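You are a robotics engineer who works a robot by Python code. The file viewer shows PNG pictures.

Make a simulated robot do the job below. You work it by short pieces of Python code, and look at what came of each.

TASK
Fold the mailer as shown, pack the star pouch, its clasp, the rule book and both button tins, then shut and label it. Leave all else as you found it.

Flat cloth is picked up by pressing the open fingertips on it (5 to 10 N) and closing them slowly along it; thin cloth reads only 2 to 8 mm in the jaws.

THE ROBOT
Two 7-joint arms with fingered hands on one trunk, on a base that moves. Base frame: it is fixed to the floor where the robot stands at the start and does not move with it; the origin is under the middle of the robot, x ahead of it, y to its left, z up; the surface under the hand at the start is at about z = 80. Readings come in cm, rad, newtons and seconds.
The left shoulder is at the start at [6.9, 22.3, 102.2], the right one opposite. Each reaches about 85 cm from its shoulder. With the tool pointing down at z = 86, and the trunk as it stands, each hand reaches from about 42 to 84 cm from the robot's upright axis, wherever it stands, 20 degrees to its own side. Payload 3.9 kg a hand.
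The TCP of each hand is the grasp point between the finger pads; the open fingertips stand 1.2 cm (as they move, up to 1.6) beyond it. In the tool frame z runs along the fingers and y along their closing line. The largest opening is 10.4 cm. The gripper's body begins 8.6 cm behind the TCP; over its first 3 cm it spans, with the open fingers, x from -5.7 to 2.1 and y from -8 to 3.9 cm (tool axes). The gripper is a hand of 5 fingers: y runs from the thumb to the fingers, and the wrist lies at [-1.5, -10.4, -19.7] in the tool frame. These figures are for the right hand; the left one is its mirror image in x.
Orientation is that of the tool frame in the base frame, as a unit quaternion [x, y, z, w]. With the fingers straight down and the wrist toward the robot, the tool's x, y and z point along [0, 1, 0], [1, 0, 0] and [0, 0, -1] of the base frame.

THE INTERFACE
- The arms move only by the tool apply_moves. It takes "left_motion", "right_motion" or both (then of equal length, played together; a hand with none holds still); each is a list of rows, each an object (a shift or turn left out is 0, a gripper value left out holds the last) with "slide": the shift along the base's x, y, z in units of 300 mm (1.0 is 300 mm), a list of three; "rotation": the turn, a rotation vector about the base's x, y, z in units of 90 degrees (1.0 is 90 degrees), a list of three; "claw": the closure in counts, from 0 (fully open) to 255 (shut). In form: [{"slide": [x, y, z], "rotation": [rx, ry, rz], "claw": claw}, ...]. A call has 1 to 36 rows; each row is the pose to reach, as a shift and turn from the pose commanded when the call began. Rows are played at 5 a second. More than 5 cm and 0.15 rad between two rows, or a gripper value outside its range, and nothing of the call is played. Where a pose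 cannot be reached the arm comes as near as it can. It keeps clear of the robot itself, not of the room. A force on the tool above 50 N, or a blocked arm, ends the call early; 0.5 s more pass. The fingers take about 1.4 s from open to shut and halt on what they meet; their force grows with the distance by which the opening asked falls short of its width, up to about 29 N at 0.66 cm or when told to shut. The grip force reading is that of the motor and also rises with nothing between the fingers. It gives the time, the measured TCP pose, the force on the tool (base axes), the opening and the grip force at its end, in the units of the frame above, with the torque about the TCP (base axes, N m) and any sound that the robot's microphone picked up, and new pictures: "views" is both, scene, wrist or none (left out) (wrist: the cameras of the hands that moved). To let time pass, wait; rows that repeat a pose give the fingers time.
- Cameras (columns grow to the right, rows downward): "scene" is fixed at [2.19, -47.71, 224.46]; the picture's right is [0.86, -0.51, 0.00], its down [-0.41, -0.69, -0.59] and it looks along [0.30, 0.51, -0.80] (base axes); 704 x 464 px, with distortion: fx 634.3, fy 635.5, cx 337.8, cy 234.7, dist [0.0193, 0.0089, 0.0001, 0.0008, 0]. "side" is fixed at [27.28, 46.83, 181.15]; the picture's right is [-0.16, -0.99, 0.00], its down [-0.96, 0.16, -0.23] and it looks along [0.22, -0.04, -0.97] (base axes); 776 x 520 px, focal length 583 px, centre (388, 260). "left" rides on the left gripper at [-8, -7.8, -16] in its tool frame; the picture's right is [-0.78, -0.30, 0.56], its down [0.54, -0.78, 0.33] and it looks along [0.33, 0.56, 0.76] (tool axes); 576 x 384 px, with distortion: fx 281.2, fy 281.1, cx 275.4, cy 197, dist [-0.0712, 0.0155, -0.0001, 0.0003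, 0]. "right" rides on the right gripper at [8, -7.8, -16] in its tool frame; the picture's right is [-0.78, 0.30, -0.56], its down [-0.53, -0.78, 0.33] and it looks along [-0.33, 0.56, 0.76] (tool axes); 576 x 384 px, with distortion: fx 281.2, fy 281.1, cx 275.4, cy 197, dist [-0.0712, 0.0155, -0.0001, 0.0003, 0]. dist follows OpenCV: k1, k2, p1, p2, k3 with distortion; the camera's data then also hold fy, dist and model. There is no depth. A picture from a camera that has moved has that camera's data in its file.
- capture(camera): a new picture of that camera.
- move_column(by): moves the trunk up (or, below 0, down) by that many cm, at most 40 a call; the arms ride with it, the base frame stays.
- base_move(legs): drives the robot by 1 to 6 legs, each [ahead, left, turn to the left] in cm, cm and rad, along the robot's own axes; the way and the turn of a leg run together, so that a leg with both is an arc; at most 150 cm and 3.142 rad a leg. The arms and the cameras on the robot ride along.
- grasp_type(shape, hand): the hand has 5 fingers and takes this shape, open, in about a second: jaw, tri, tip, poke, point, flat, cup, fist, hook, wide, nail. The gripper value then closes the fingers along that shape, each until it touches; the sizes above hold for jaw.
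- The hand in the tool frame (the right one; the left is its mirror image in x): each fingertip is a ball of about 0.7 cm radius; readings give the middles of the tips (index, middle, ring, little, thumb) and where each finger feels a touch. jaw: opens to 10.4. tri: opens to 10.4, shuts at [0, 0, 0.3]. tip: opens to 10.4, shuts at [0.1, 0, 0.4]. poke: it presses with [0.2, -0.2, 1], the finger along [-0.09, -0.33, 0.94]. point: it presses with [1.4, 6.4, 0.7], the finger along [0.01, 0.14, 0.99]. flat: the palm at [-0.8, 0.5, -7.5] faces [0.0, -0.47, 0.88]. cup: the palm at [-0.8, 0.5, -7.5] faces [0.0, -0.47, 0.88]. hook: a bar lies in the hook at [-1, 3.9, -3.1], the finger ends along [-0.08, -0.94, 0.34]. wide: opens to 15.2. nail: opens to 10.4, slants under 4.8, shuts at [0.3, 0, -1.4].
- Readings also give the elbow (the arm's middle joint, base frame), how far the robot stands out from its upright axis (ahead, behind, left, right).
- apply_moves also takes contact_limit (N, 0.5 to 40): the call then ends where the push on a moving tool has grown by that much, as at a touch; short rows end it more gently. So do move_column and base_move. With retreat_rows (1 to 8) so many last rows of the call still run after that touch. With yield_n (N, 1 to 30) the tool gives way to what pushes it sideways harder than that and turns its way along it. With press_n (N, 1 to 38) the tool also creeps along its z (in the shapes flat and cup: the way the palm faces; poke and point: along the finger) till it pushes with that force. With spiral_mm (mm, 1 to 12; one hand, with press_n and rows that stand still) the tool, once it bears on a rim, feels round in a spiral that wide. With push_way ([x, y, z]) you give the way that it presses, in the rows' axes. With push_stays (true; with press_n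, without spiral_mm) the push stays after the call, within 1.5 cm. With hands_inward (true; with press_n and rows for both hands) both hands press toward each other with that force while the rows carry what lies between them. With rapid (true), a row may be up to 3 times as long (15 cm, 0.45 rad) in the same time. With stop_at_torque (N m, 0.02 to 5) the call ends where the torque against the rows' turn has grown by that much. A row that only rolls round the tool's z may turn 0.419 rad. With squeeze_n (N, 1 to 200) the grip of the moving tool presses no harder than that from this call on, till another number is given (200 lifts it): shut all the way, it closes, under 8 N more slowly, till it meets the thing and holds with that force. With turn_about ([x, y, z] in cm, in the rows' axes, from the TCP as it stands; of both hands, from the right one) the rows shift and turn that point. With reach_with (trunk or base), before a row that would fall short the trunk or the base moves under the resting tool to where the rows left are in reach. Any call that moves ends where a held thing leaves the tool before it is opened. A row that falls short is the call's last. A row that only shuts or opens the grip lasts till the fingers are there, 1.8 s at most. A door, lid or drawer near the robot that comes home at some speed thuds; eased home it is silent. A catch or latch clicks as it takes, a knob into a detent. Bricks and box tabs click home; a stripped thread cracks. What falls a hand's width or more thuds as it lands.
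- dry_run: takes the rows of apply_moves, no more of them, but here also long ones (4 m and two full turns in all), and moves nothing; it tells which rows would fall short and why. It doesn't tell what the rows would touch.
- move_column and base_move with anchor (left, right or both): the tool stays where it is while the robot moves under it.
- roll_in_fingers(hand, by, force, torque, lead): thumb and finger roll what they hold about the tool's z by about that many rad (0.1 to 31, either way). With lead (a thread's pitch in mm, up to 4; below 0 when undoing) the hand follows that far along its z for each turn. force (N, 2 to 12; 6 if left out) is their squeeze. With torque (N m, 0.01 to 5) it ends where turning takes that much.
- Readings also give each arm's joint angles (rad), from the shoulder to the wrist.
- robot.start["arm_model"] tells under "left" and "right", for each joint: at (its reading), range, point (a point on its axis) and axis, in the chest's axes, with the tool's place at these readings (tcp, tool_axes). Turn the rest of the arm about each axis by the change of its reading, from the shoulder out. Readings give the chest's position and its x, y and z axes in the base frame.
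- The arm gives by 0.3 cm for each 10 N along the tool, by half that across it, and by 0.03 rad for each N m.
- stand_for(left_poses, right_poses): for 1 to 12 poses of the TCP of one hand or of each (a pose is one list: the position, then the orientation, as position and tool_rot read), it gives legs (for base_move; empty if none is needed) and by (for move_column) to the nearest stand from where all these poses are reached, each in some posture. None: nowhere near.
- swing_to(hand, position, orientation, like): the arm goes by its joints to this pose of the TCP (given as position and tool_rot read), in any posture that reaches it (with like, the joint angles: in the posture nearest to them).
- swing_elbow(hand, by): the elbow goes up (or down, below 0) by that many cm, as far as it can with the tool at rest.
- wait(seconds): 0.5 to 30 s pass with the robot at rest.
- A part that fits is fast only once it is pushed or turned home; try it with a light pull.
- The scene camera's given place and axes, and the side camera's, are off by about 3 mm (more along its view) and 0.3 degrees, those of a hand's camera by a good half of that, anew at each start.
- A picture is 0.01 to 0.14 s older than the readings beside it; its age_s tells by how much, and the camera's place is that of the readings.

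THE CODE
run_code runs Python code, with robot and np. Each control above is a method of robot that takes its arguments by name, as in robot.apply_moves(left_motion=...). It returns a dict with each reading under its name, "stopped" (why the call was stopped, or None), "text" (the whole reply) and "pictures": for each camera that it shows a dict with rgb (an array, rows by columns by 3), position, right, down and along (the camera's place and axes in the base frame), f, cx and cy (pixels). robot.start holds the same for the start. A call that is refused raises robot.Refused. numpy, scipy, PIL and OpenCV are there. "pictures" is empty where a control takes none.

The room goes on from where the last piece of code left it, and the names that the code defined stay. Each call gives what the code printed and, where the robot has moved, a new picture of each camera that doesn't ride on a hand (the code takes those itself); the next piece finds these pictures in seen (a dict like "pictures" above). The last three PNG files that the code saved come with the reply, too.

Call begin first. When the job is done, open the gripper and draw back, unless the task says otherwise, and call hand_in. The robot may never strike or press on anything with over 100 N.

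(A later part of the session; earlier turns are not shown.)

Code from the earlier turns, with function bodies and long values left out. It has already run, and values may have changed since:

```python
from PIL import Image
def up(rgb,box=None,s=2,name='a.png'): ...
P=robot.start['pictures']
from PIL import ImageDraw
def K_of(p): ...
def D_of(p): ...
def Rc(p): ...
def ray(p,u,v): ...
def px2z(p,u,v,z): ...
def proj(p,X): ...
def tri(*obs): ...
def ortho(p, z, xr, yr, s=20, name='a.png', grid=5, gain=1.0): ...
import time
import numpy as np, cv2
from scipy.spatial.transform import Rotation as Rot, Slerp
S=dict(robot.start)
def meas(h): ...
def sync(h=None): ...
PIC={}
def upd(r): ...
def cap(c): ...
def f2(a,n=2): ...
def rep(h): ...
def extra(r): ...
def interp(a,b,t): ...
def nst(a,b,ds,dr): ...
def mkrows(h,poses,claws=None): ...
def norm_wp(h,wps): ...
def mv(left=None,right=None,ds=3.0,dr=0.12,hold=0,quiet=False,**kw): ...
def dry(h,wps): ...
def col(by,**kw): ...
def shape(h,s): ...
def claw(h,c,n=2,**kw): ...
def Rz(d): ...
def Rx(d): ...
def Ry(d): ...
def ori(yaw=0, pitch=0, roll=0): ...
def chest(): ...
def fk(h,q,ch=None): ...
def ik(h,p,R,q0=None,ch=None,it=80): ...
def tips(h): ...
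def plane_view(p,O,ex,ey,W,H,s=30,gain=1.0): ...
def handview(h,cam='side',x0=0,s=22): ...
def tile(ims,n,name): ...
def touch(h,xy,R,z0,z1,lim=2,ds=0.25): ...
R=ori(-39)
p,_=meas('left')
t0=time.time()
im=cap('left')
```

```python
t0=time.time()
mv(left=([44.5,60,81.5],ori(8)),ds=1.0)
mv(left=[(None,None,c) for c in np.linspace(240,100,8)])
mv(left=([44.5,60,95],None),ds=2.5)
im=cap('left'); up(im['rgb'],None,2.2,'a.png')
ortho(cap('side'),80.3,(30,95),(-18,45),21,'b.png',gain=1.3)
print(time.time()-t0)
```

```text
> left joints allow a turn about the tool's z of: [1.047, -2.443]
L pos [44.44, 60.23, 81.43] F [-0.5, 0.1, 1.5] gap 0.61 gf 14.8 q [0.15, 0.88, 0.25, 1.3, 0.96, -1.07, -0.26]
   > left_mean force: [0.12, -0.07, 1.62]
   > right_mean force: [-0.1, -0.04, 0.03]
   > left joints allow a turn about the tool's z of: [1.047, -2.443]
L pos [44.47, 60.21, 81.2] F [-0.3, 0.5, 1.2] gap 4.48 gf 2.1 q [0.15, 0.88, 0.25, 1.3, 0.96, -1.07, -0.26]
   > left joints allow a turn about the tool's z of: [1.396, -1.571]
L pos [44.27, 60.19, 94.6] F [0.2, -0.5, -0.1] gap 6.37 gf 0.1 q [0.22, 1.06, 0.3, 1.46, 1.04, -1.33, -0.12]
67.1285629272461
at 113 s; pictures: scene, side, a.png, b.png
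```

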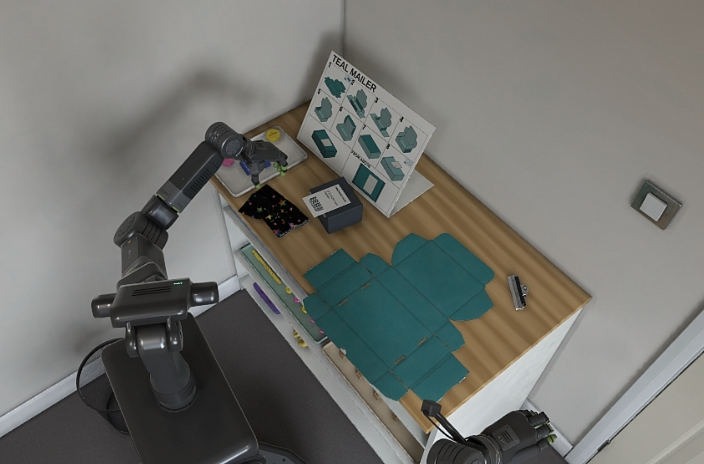

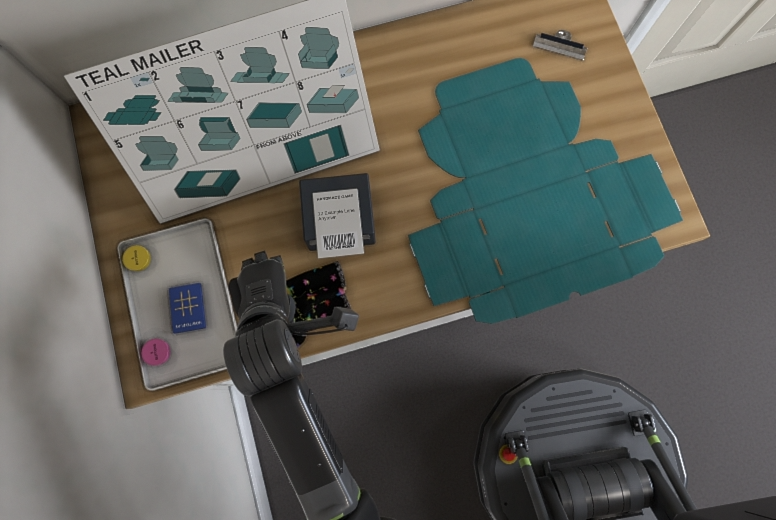

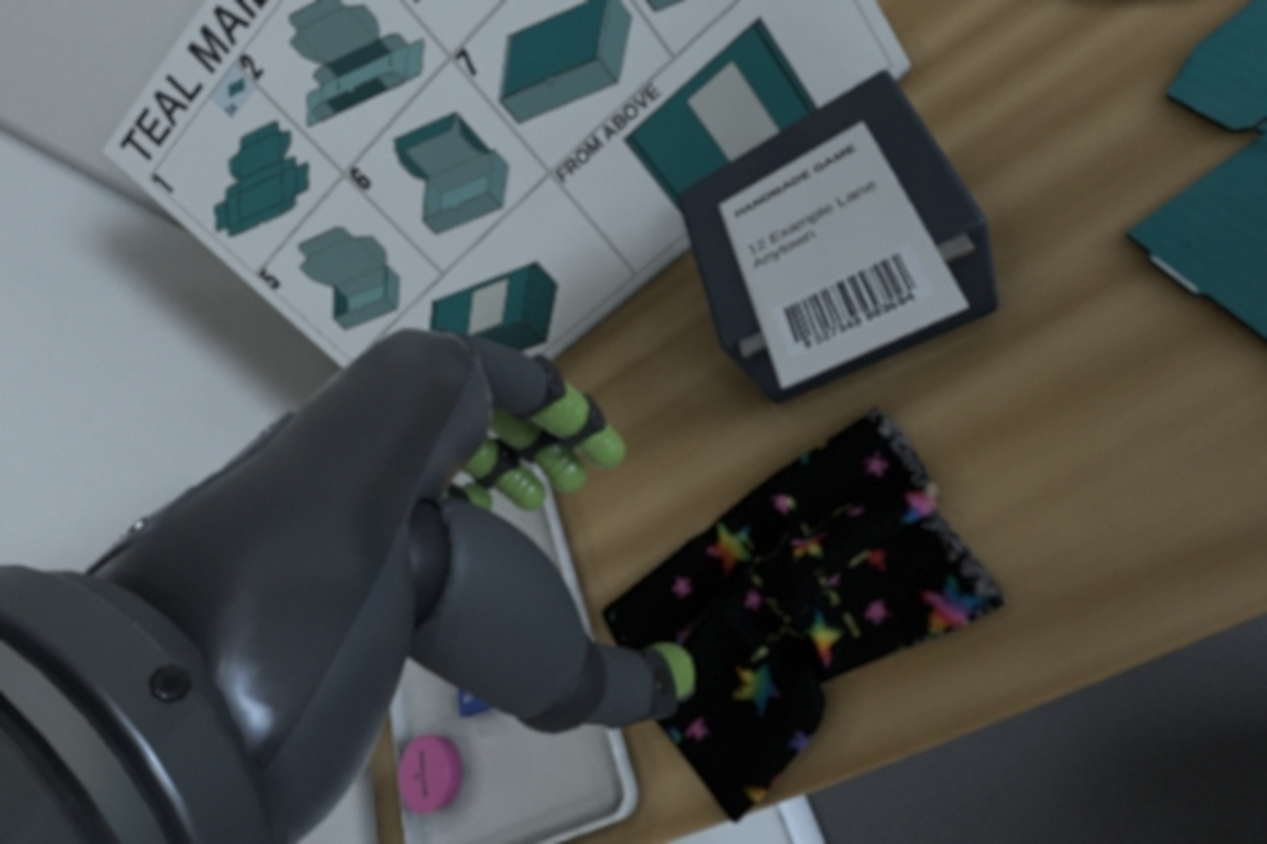

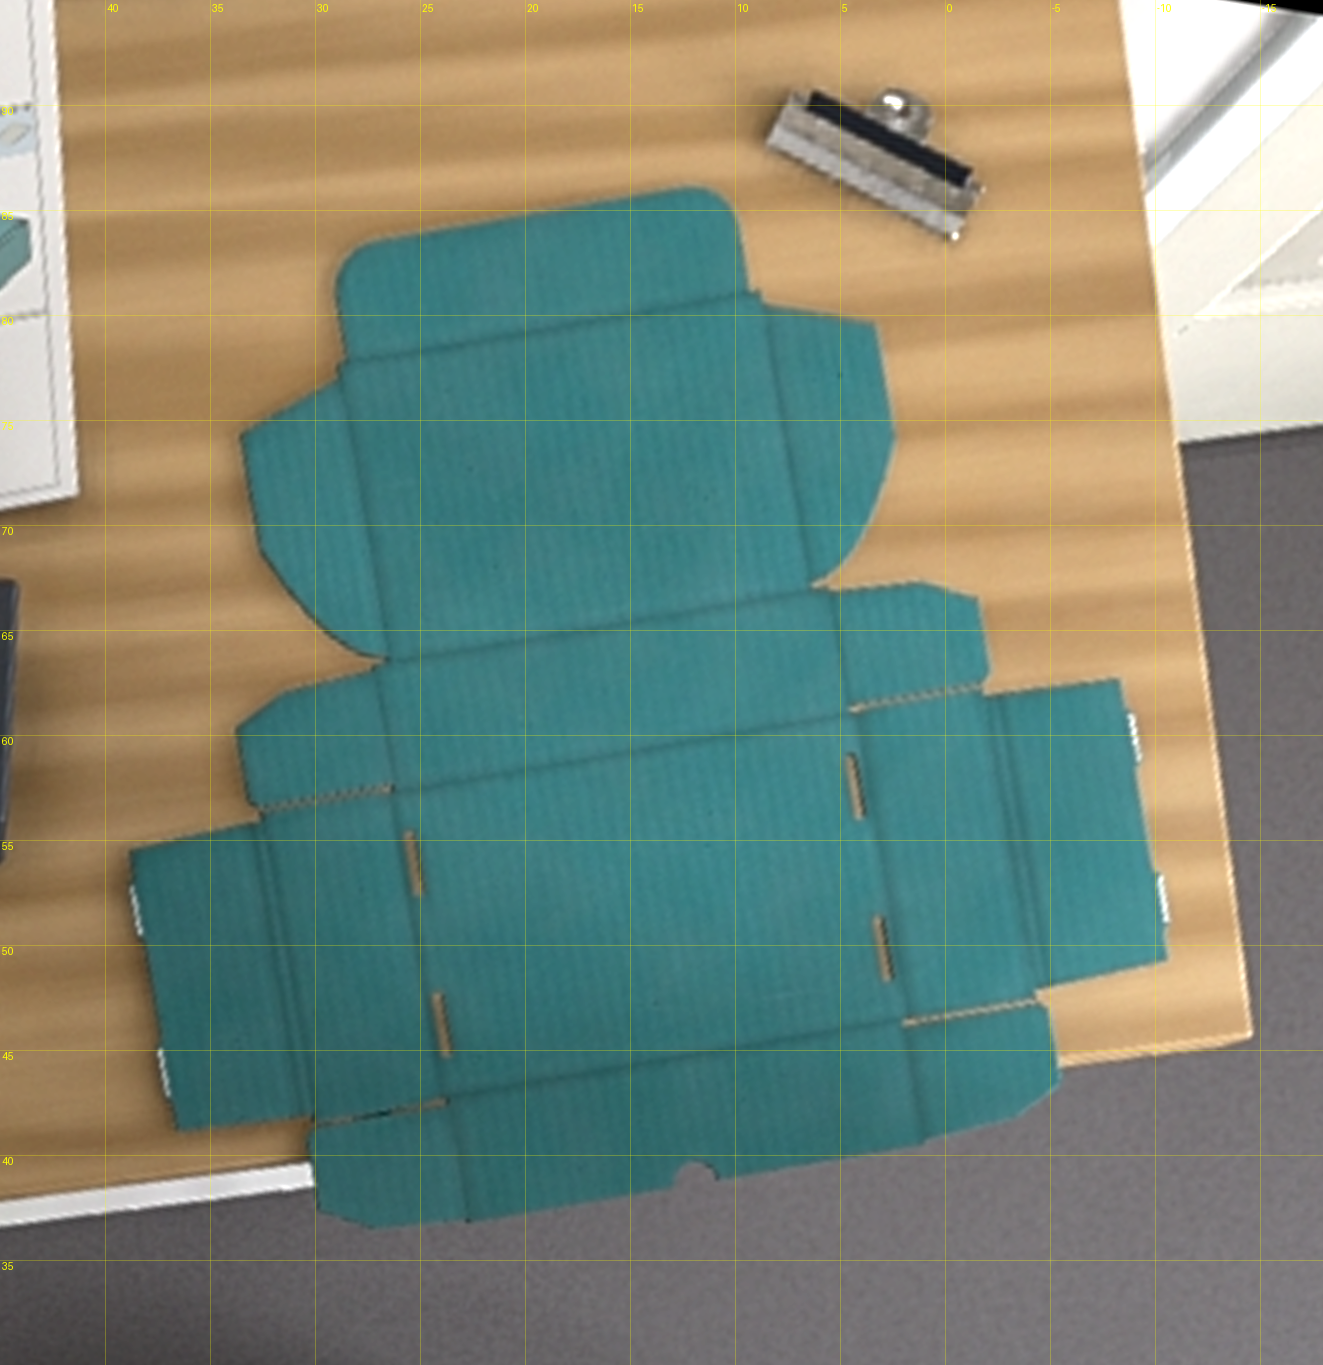

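```python
BOX=dict(c=np.array([51.88,14.16,80.05]),yaw=9.83)
def B(a,b,z=0): return BOX['c']+Rz(BOX['yaw']).apply([a,b,z])
def toB(p): return Rz(-BOX['yaw']).apply(np.array(p,float)-BOX['c'])
def oriB(yaw=0,pitch=0,roll=0): return ori(yaw+BOX['yaw'],pitch,roll)
def borth(p,z=0.3,ar=(-16,36),br=(-27,27),s=26,name='a.png',gain=1.3,grid=2):
    I=plane_view(p,B(ar[1],br[1],z),Rz(BOX['yaw']).apply([0,-1,0]),Rz(BOX['yaw']).apply([-1,0,0]),br[1]-br[0],ar[1]-ar[0],s,gain)
    d=ImageDraw.Draw(I,'RGBA')
    if grid:
        for a in np.arange(np.ceil(ar[0]/grid)*grid,ar[1],grid):
            r=(ar[1]-a)*s; d.line([(0,r),(I.width,r)],fill=(255,255,0,45)); d.text((2,r),f'{a:g}',fill=(255,255,0,255))
        for b in np.arange(np.ceil(br[0]/grid)*grid,br[1],grid):
            c=(br[1]-b)*s; d.line([(c,0),(c,I.height)],fill=(255,255,0,45)); d.text((c+2,2),f'{b:g}',fill=(255,255,0,255))
    if name: I.save(name)
    return I
borth(PIC['side'],name='a.png')
mv(right=([52,-4,100],ori(10,-5)),ds=4.5,dr=0.14)
borth(cap('right'),name='b.png',gain=1.5)
borth(cap('scene'),name='c.png',gain=1.5)
```

```text
> right joints allow a turn about the tool's z of: [2.269, -2.269]
R pos [51.68, -4.0, 100.22] F [-1.0, -0.6, 0.4] gap 10.37 gf 0.1 q [1.11, 0.27, -0.84, 1.73, 0.65, -1.79, 0.77]
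at 115 s; pictures: scene, side, a.png, b.png, c.png
```

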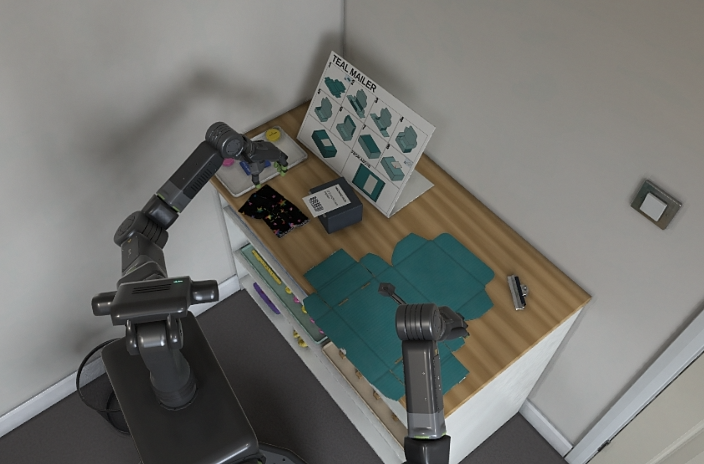

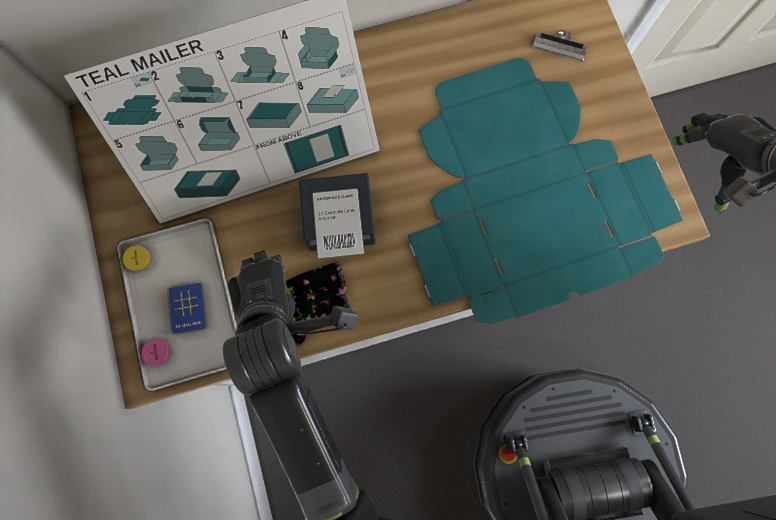

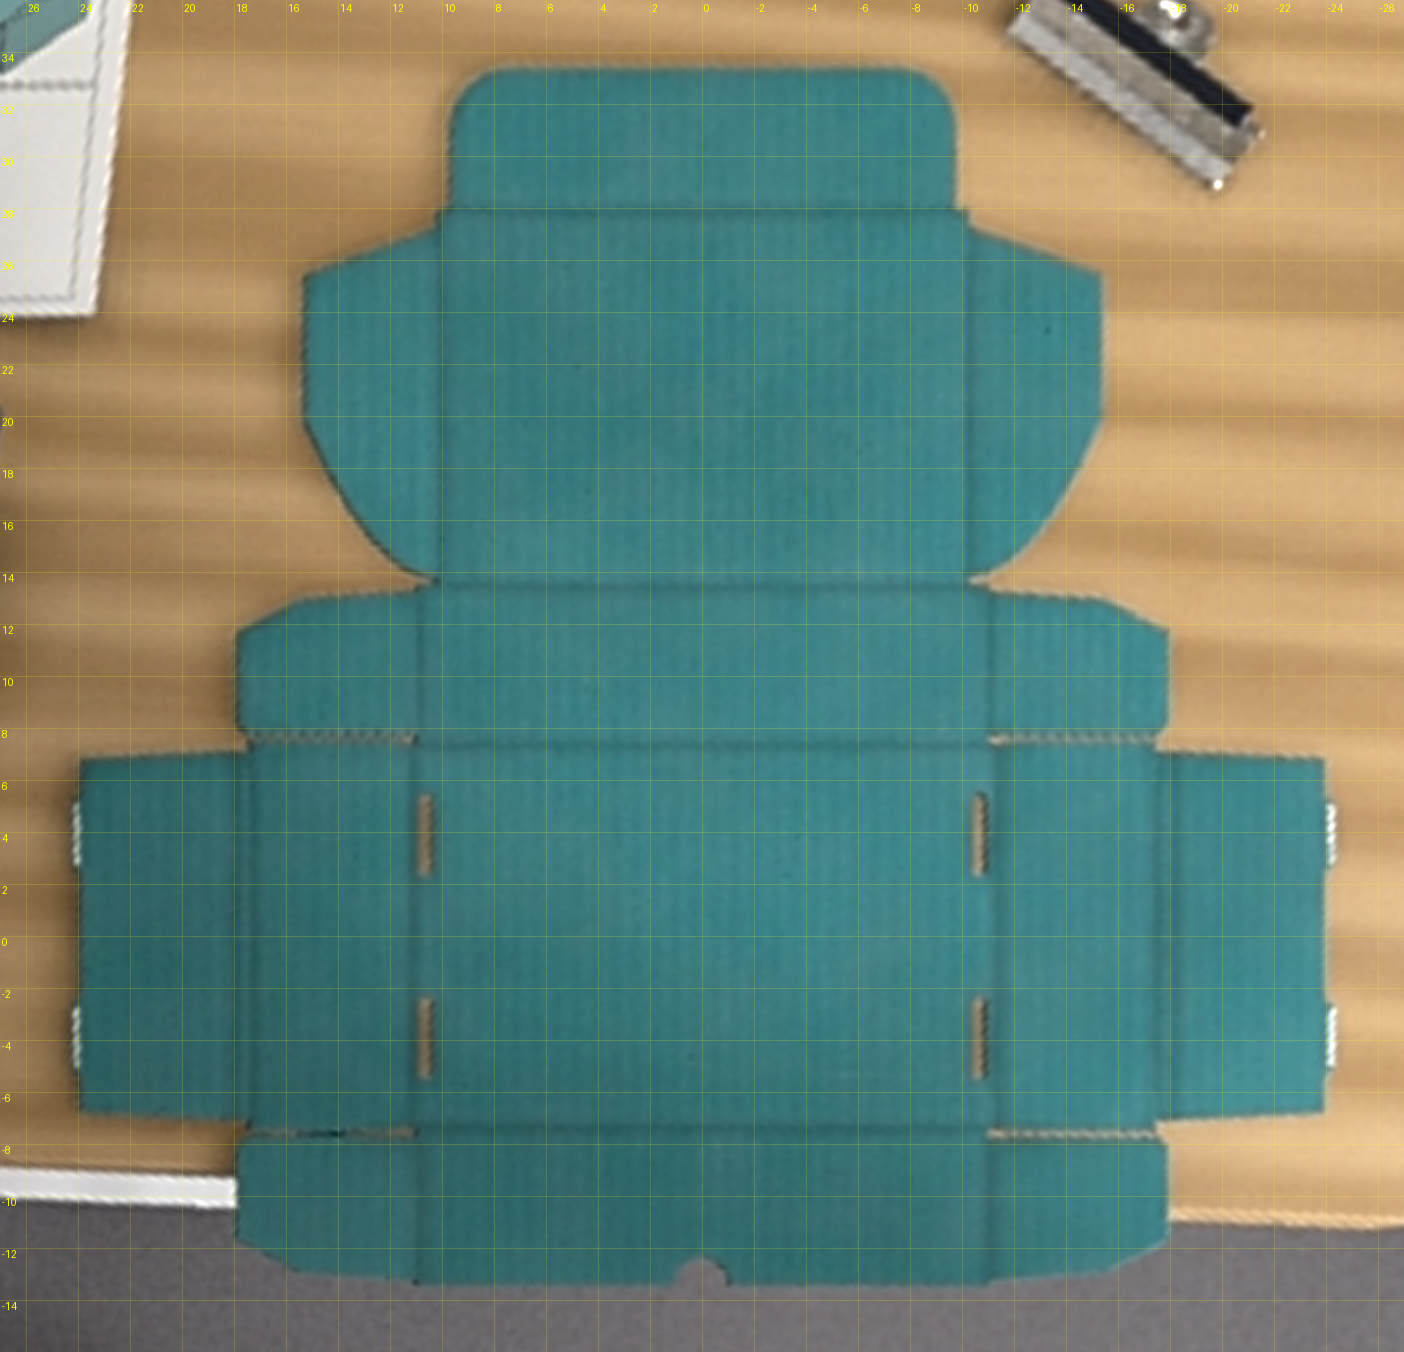

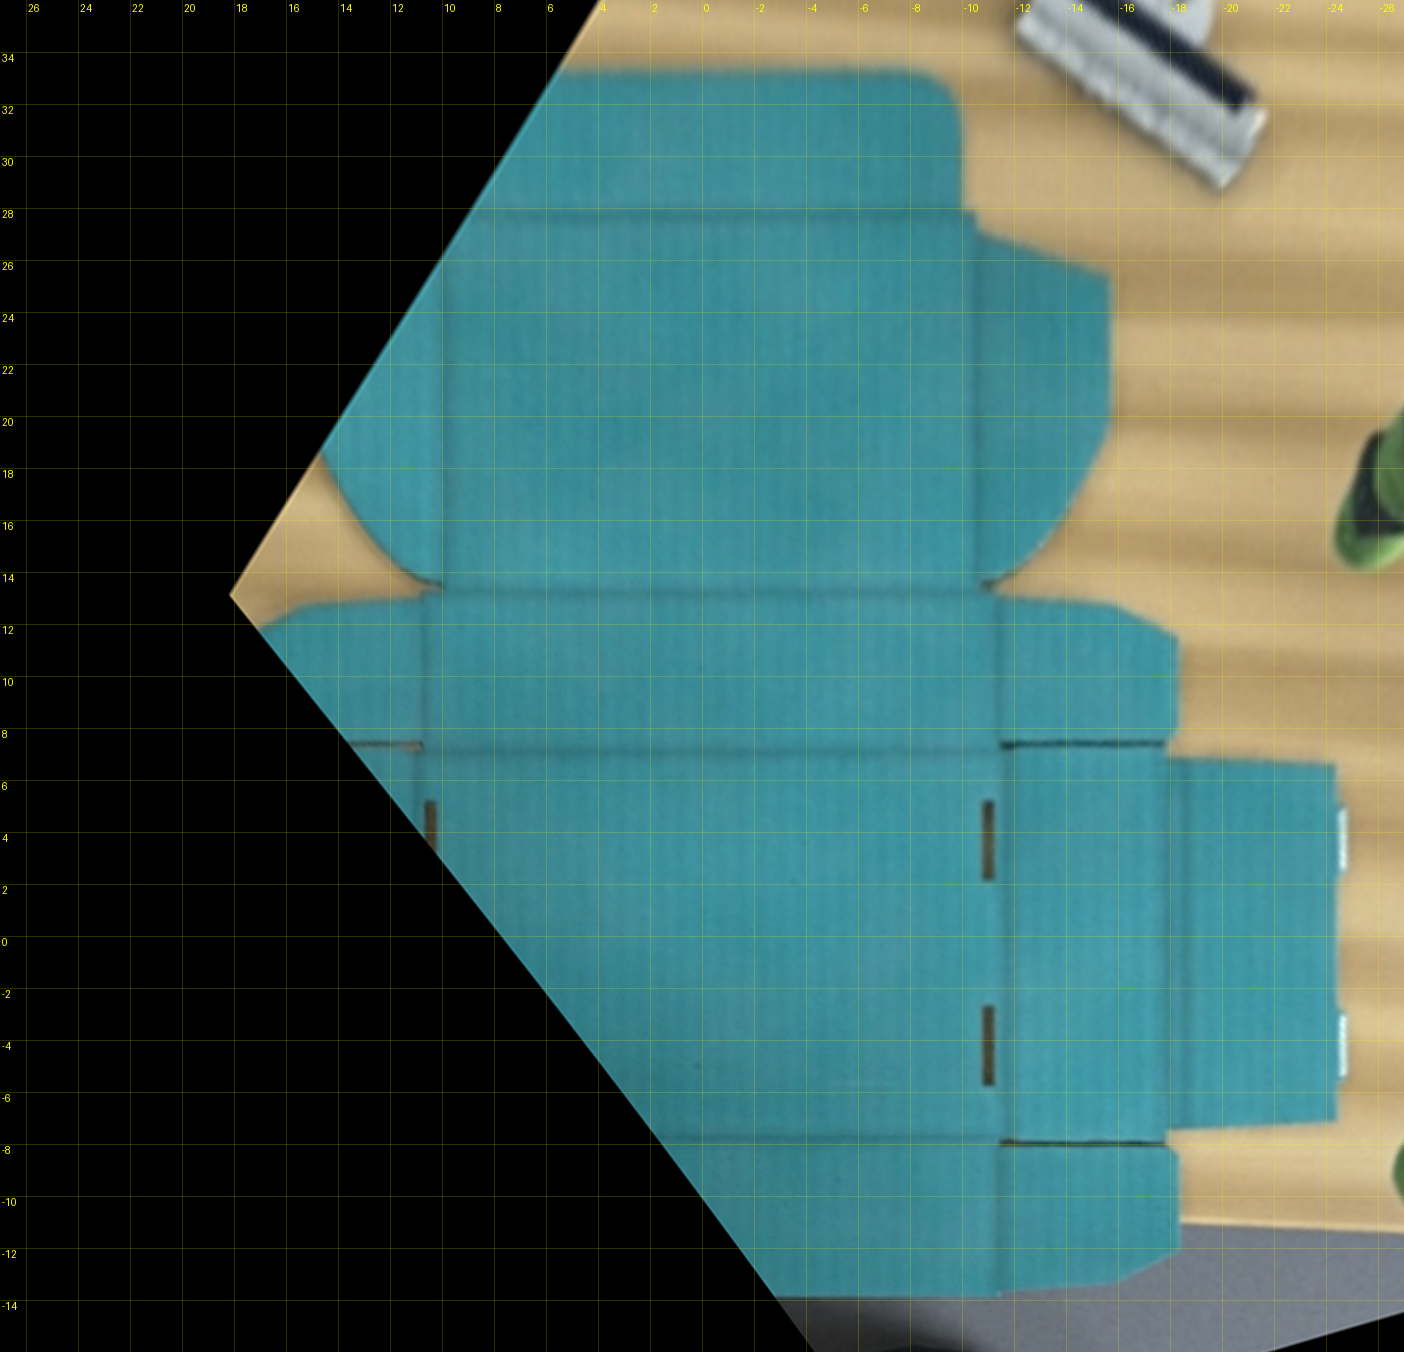

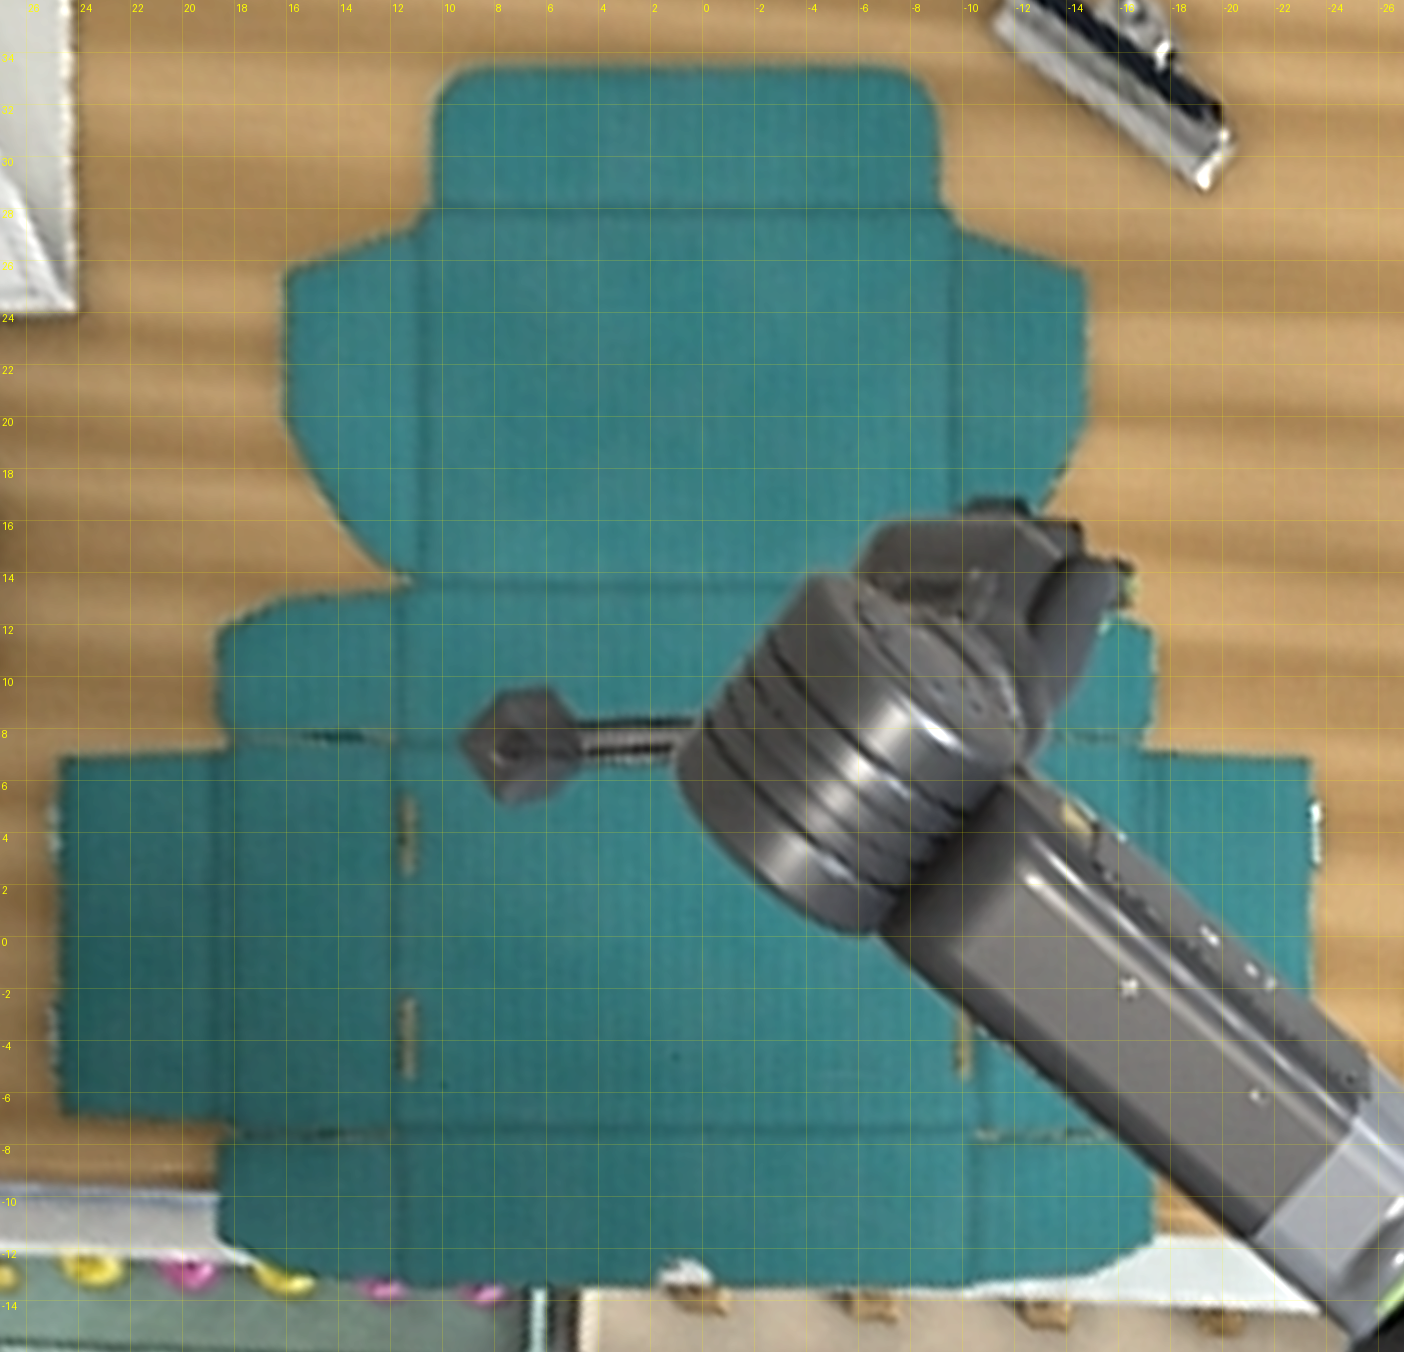

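```python
lib2=r'''
ANG=dict(F=0,K=0,FL=0,FR=0,KL=0,KR=0,L=0,R=0,L2=0,R2=0,L3=0,R3=0,D=0,DL=0,DR=0,T=0)
def hingeT(pt,ax,deg):
    R=Rot.from_rotvec(np.array(ax,float)*np.radians(deg)).as_matrix(); T=np.eye(4); T[:3,:3]=R; T[:3,3]=np.array(pt)-R@np.array(pt); return T
ZH=0.2
def mir(P_): return [(a,-b) for a,b in P_]
EARK=[(7.75,11),(7.75,17.6),(8.1,17.95),(11.7,17.95),(13.0,15.3),(13.3,11)]
EARF=[(-a,b) for a,b in EARK]
FLAP=[(13.9,10.15),(14.3,11.6),(15.6,13.0),(17.6,14.3),(20,15.35),(25.5,15.35),(27.2,10.15)]
OUT=[(-7.45,11.2),(-7.45,17.45),(7.45,17.45),(7.45,11.2)]
STR=[(-7.1,17.45),(-7.1,18.2),(7.1,18.2),(7.1,17.45)]
INN=[(-7.05,18.2),(-6.8,23.95),(-5.1,23.95),(-5.1,24.3),(-2.7,24.3),(-2.7,23.95),(2.7,23.95),(2.7,24.3),(5.1,24.3),(5.1,23.95),(6.8,23.95),(7.05,18.2)]
PAN={'base':(None,None,None,[(-7.35,-11.2),(-7.35,11.2),(7.35,11.2),(7.35,-11.2)]),
 'F':('base',(-7.35,0),(0,1,0),[(-7.35,-11),(-13.4,-11),(-13.4,11),(-7.35,11)]),
 'K':('base',(7.35,0),(0,-1,0),[(7.35,-11),(13.45,-11),(13.45,11),(7.35,11)]),
 'FL':('F',(0,11),(1,0,0),EARF),'FR':('F',(0,-11),(-1,0,0),mir(EARF)),
 'KL':('K',(0,11),(1,0,0),EARK),'KR':('K',(0,-11),(-1,0,0),mir(EARK)),
 'L':('base',(0,11.2),(1,0,0),OUT),'R':('base',(0,-11.2),(-1,0,0),mir(OUT)),
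 'L2':('L',(0,17.45),(1,0,0),STR),'R2':('R',(0,-17.45),(-1,0,0),mir(STR)),
 'L3':('L2',(0,18.2),(1,0,0),INN),'R3':('R2',(0,-18.2),(-1,0,0),mir(INN)),
 'D':('K',(13.45,0),(0,-1,0),[(13.45,-10.15),(27.85,-10.15),(27.85,10.15),(13.45,10.15)]),
 'DL':('D',(0,10.15),(1,0,0),FLAP),'DR':('D',(0,-10.15),(-1,0,0),mir(FLAP)),
 'T':('D',(27.85,0),(0,-1,0),[(27.85,-9.75),(31.8,-9.75),(32.9,-9.2),(33.4,-8),(33.4,8),(32.9,9.2),(31.8,9.75),(27.85,9.75)])}
def panT(n,A=None):
    A=A or ANG
    if n=='base': return np.eye(4)
    par,pt,ax,_=PAN[n]; return panT(par,A)@hingeT([pt[0],pt[1],ZH],ax,A[n])
def onp(n,a,b,off=0,A=None):
    # point of panel n (flat coords a,b), off along its inner normal -> box coords
    return (panT(n,A)@np.array([a,b,ZH+off,1]))[:3]
def polys(A=None):
    out={n:np.array([B(*onp(n,a,b,0,A)) for a,b in PAN[n][3]]) for n in PAN}
    for i,(sa,sb) in enumerate([(1,1),(1,-1),(-1,1),(-1,-1)]):
        out['s%d'%i]=np.array([B(sa*a,sb*b,0.3) for a,b in [(2.4,10.4),(5.5,10.4),(5.5,10.95),(2.4,10.95)]])
    return out
def fixcam(c,p):
    if c=='scene' and not p.get('fixed'):
        p=dict(p); p['position']=np.array(p['position'])+[0.1,-0.7,0]; p['fixed']=True
    return p
def view(c,new=True,over=True,A=None,size=1000,box=None,gain=1.35,name=None,rad=None):
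    p=fixcam(c,cap(c) if new else PIC[c]); PL=polys(A)
    H,W_=p['rgb'].shape[:2]
    if box is None:
        if c in('left','right'): box=(0,0,W_,H)
        else:
            uv=proj(p,np.vstack(list(PL.values()))); lo=uv.min(0)-30; hi=uv.max(0)+30
            box=(int(max(0,lo[0])),int(max(0,lo[1])),int(min(W_,hi[0])),int(min(H,hi[1])))
    s=size/max(box[2]-box[0],box[3]-box[1])
    I=Image.fromarray(np.clip(p['rgb']*gain,0,255).astype(np.uint8)).crop(box); I=I.resize((int(I.width*s),int(I.height*s)),Image.LANCZOS)
    d=ImageDraw.Draw(I,'RGBA')
    if over:
        for n,Q in PL.items():
            Q=np.vstack([Q,Q[:1]]); Q=np.vstack([np.linspace(Q[i],Q[i+1],5) for i in range(len(Q)-1)])
            uv=(proj(p,Q)+0.5-box[:2])*s
            for i in range(len(uv)-1):
                if np.isfinite(uv[i:i+2]).all() and np.abs(uv[i:i+2]).max()<size*1.3: d.line([tuple(uv[i]),tuple(uv[i+1])],fill=(255,80,80,150),width=1)
    VW[c]=(box,s,p)
    if name: I.save(name)
    return I
VW={}
def vp(c,u,v):
    box,s,p=VW[c]; return (p,u/s+box[0]-0.5,v/s+box[1]-0.5)
def tcp_for(h,tip_world,R,tip_tool):
    return np.array(tip_world,float)-R.apply(tip_tool)
def TT(h,t):
    # tip given for the left hand, mirrored for the right
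    t=np.array(t,float); 
    if h=='right': t=t*[-1,1,1]
    return t
def at(h,abz,R,t=(0,0,0.3),c=None): return (B(*abz)-R.apply(TT(h,t)),R,c)
def tipB(h,i=0): return f2(toB(tips(h)[i]))
def chk(h,wps,q0=None,ch=None):
    q=q0
    for w in (wps if isinstance(wps,list) else [wps]):
        q,e,a=ik(h,w[0],w[1],q,ch)
        pts=fk(h,q,ch)[2]
        print(h[0],f2(toB(w[0]),1),'err',round(e,1),round(a,2),'q',f2(q),'elb',f2(pts[3],0),'wr',f2(toB(pts[5]),0))
    return q
'''
open('lib2.py','w').write(lib2); exec(lib2)
print('bin',px2z(P['scene'],118,375,30),px2z(P['scene'],135,405,0))
mv(left=([42,48,102],ori(0,10)),right=([48,-12,102],ori(10,10)),ds=4.5,dr=0.14)
r=upd(robot.base_move(legs=[[-3,5,0.17]])); extra(r); sync()
print(S['robot x, y, heading'],S['chest position'],S['stands out'])
rep('left');rep('right')
view('side',name='a.png'); view('left',name='b.png'); view('right',name='c.png')
```

```text
bin [-16.0535701   63.35202971  30.        ] [-17.32818434  66.00928919   0.        ]
   > left joints allow a turn about the tool's z of: [3.142, -1.396]
   > right joints allow a turn about the tool's z of: [1.92, -3.84]
L pos [41.73, 48.32, 101.6] F [-0.1, -0.1, -0.1] gap 6.37 gf 0.1 q [0.06, 0.96, 0.54, 1.98, 1.04, -1.44, 0.06]
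R pos [47.62, -12.14, 102.33] F [0.9, -0.1, 0.5] gap 10.37 gf 0.1 q [0.95, 0.59, -0.74, 2.17, 0.59, -1.69, 0.82]
[-3.45, 5.13, 0.171] [-5.58, 4.86, 118.61] [54.9, 36.7, 56.8, 47.0]
L pos [29.53, 59.78, 101.54] F [0.4, 0.1, -0.9] gap 6.37 gf 0.1 q [0.06, 0.96, 0.53, 1.98, 1.04, -1.44, 0.06]
R pos [45.43, 1.14, 102.18] F [0.7, 0.2, 0.7] gap 10.37 gf 0.1 q [0.95, 0.59, -0.74, 2.17, 0.59, -1.7, 0.82]
at 118 s; pictures: scene, side, a.png, b.png, c.png
```

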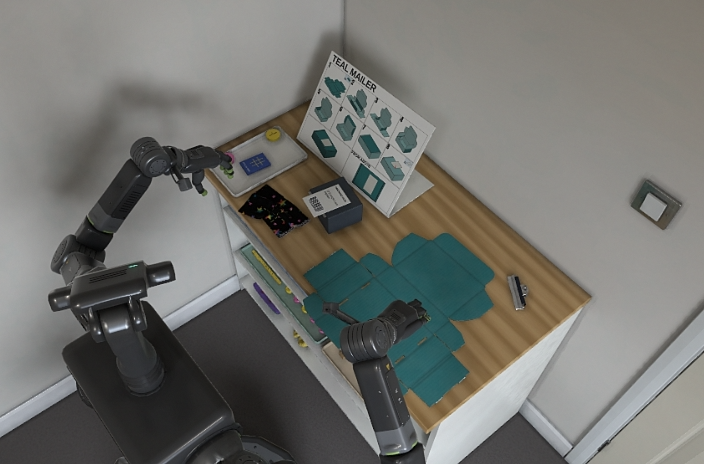

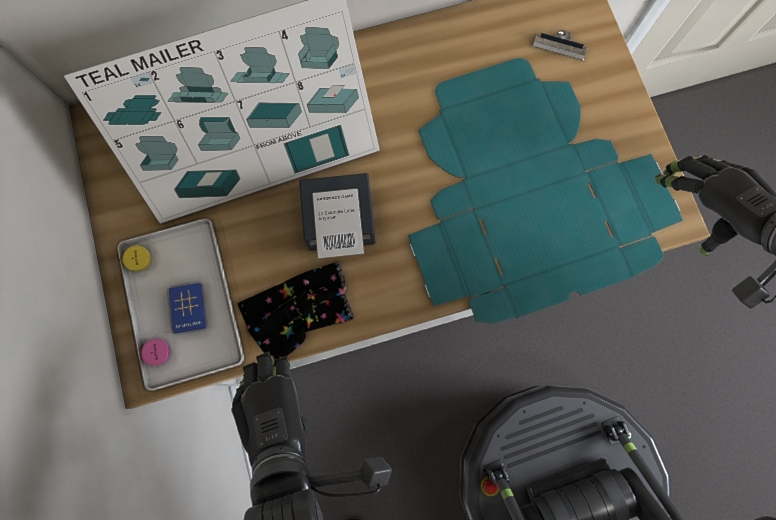

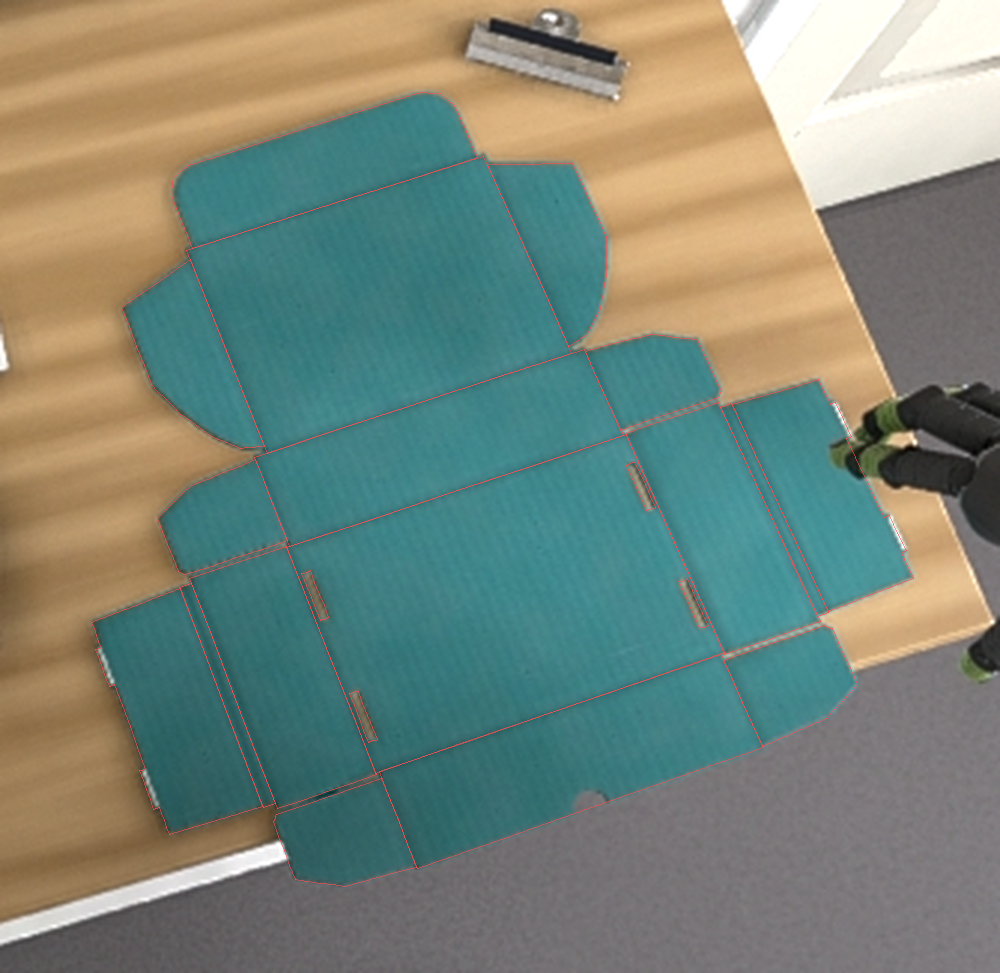

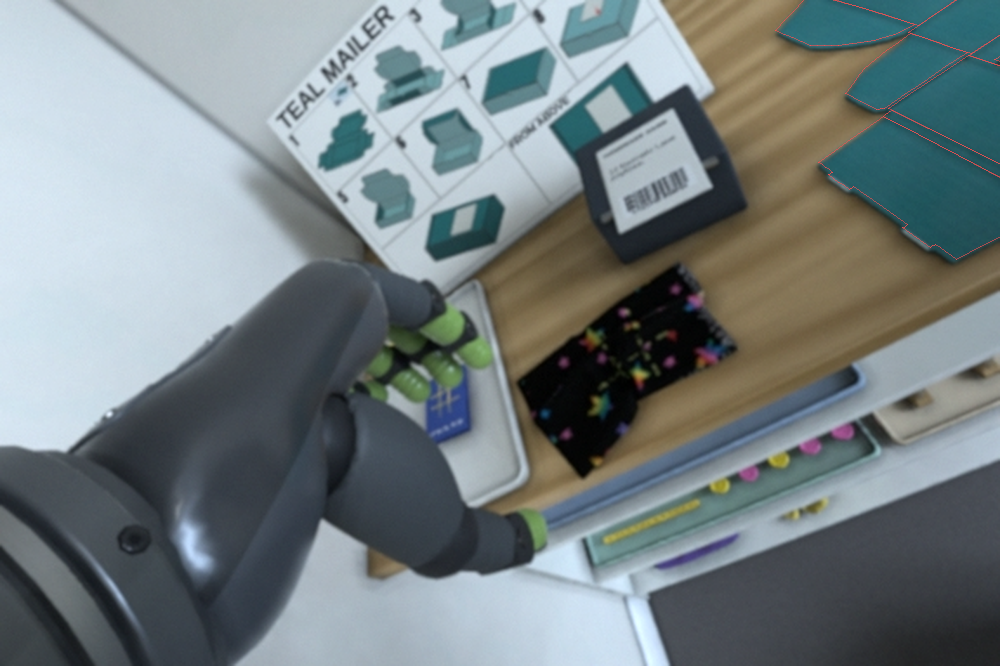

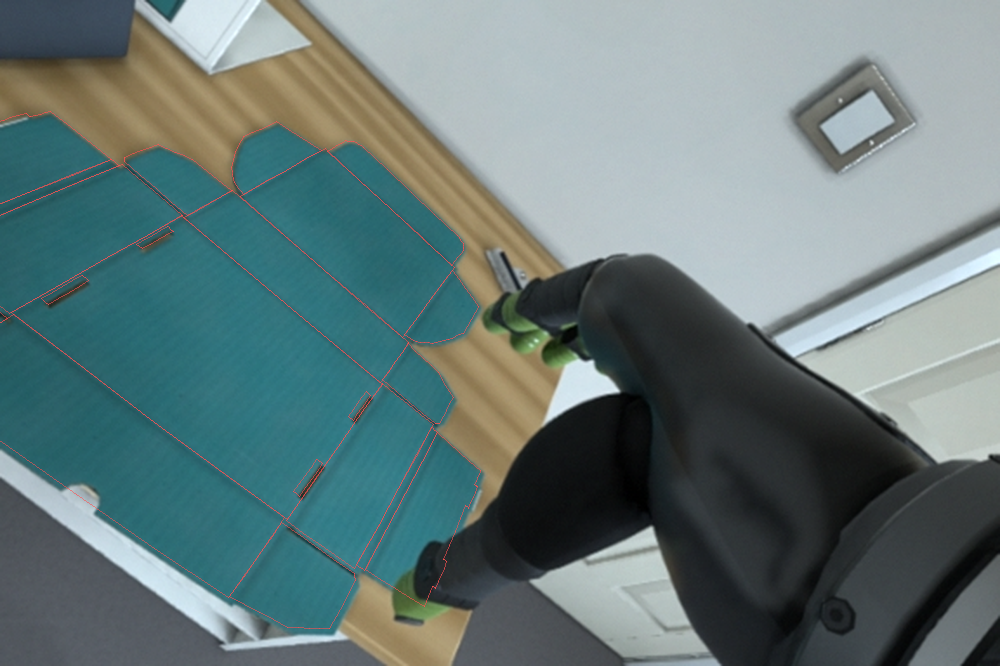

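```python
TFLAT=(1.09,10.0,-1.33); TPOINT=(-1.34,6.15,0.19); TJAW=(0,0.3,0.4)
Rh=oriB(-60,0)
chk('left',[at('left',(-1,3,1),Rh,TJAW),at('left',(-1,3,1),oriB(-90,0),TJAW)])
Rf=oriB(20,15)
chk('right',[at('right',(-17,-3,-1.5),Rf,TFLAT),at('right',(-11.6,-3,-1.5),Rf,TFLAT),at('right',(-5,-3,4.5),Rf,TFLAT)])
shape('right','flat')
mv(right=[at('right',(-14,-10,12),Rf,TFLAT),at('right',(-17,-3,5),Rf,TFLAT)],ds=4)
mv(left=[at('left',(-5,25,20),oriB(-30,0),TJAW,255),at('left',(-1,3,10),Rh,TJAW),at('left',(-1,3,2.5),Rh,TJAW)],ds=4,squeeze_n=10)
r=mv(left=at('left',(-1,3,0),Rh,TJAW),ds=0.3,contact_limit=3)
r=mv(left=[(None,None)]*4,press_n=8,push_stays=True)
print(tipB('left'),tipB('left',1))
```

```text
l [-1.2, 3.3, 1.4] err 0.0 0.0 q [0.82, 0.23, -0.74, 1.26, 0.94, -1.18, -0.48] elb [17.0, 38.0, 97.0] wr [-5.0, 13.0, 21.0]
l [-1.0, 3.3, 1.4] err 0.0 0.0 q [0.98, 0.15, -0.78, 0.91, 1.27, -1.34, -1.15] elb [21.0, 36.0, 101.0] wr [1.0, 14.0, 21.0]
r [-26.1, -5.2, -5.4] err 0.0 0.0 q [0.17, 0.66, -1.19, 2.18, -0.41, -1.1, 1.1] elb [10.0, -34.0, 92.0] wr [-40.0, -12.0, 11.0]
r [-20.7, -5.2, -5.4] err 0.0 0.0 q [0.29, 0.63, -1.15, 2.08, -0.27, -1.04, 1.06] elb [13.0, -33.0, 92.0] wr [-34.0, -12.0, 11.0]
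r [-14.1, -5.2, 0.6] err 0.0 0.0 q [0.5, 0.61, -1.08, 2.08, 0.0, -1.12, 0.94] elb [18.0, -31.0, 94.0] wr [-28.0, -12.0, 17.0]
   > right hand out of reach, approached as far as the arm can: row 5 (row 5: joint 4 at its end (1 is at the shoulder); short by 0.9 cm and 0.0 rad)
   > right joints allow a turn about the tool's z of: [0.0, -5.236]
  !! right off by 13.6 0.038
R pos [34.36, -1.24, 91.02] F [-0.1, 0.9, 0.3] gap 0.01 gf 0.0 q [0.46, 0.84, -0.85, 2.51, 0.24, -1.37, 0.9]
   > left joints allow a turn about the tool's z of: [1.047, -2.269]
L pos [50.26, 17.06, 82.89] F [0.6, 0.2, -0.7] gap 0.01 gf 9.8 q [0.83, 0.24, -0.74, 1.31, 0.94, -1.21, -0.44]
   > left joints allow a turn about the tool's z of: [1.047, -2.094]
   > stopped in row 8 (left hand): the force on the tool changed by as much as was asked; the commanded pose now lies on the row's line, as far along as the tool got
L pos [49.98, 17.21, 81.47] F [0.0, 0.2, -0.3] gap 0.01 gf 10.0 q [0.82, 0.24, -0.74, 1.29, 0.94, -1.18, -0.46]
   > left_mean force: [-0.51, 0.39, 5.45]
   > left_still pressing with: 8
   > right_mean force: [0.08, 0.05, -0.04]
   > left joints allow a turn about the tool's z of: [1.047, -2.094]
L pos [50.02, 17.17, 81.44] F [-0.6, 0.9, 8.2] gap 0.01 gf 10.3 q [0.81, 0.24, -0.74, 1.28, 0.94, -1.18, -0.47]
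[-1.65, 2.76, 0.96] [-0.33, 3.76, 1.07]
at 128 s; pictures: scene, side
```

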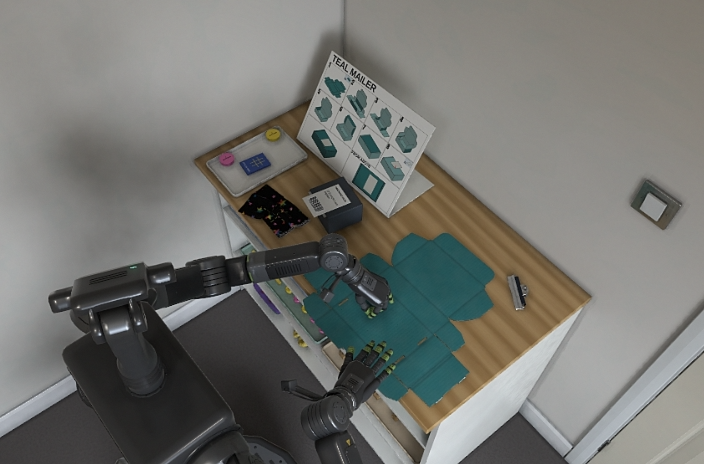

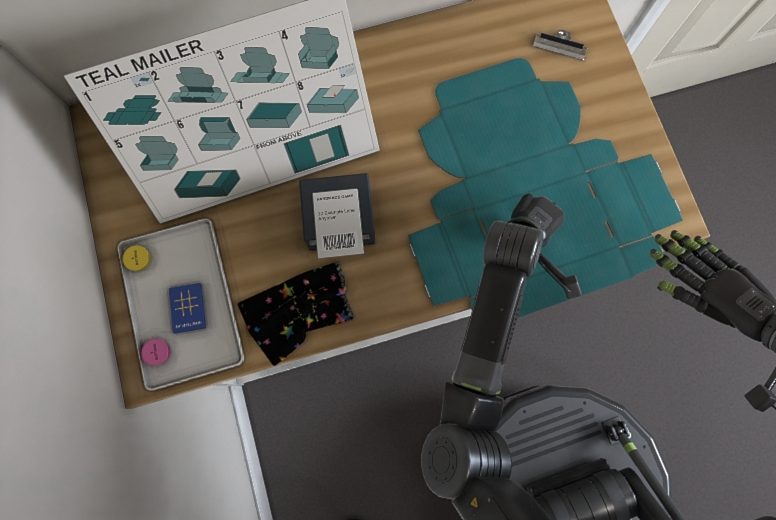

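```python
Rf=oriB(22,15)
mv(right=[at('right',(-12,-4,7),Rf,TFLAT),at('right',(-16.5,-3,3),Rf,TFLAT),at('right',(-16.5,-3,-2.2),Rf,TFLAT),at('right',(-11.8,-3,-2.2),Rf,TFLAT)],ds=2.5)
print([tipB('right',i) for i in range(5)])
def wallF(th,r=4.5,off=0.9):
    t=np.radians(th); return (-7.35-r*np.cos(t)-off*np.sin(t), 0.2+r*np.sin(t)-off*np.cos(t))
W=[at('right',(wallF(t)[0],-3,wallF(t)[1]),Rf,TFLAT) for t in [0,10,20,30]]
mv(right=W,ds=0.6,hold=3)
view('side',name='a.png'); view('left',name='b.png'); view('right',name='c.png')
```

```text
> left_still pressing with: 8
   > left_touch: [[-0.73, 0.18, 0.75], -, -, -, -]
   > right_touch: [-, [-1.15, 9.15, -4.43], [-3.3, 8.37, -4.74], -, -]
   > right joints allow a turn about the tool's z of: [1.396, -1.396]
R pos [32.12, 5.1, 74.13] F [-2.4, -1.2, -2.6] gap 0.01 gf 0.0 q [0.24, 0.64, -1.1, 2.07, -0.26, -0.98, 1.0]
[[-13.45, -1.36, -1.39], [-11.56, -2.92, -1.43], [-11.76, -5.41, -1.43], [-13.32, -8.33, -1.01], [-18.43, -0.23, 0.0]]
   > left_mean force: [1.21, -0.15, 9.63]
   > left_still pressing with: 8
   > left_touch: [[-0.78, 0.37, 0.85], -, -, -, -]
   > right_mean force: [-1.36, -0.61, -5.0]
   > right_touch: [-, -, [-3.68, 10.0, -3.02], -, -]
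   > right joints allow a turn about the tool's z of: [1.571, -5.236]
R pos [32.29, 5.15, 77.71] F [0.2, -0.8, -5.6] gap 0.01 gf 0.2 q [0.28, 0.65, -1.08, 2.18, -0.17, -1.08, 0.95]
at 134 s; pictures: scene, side, a.png, b.png, c.png
```

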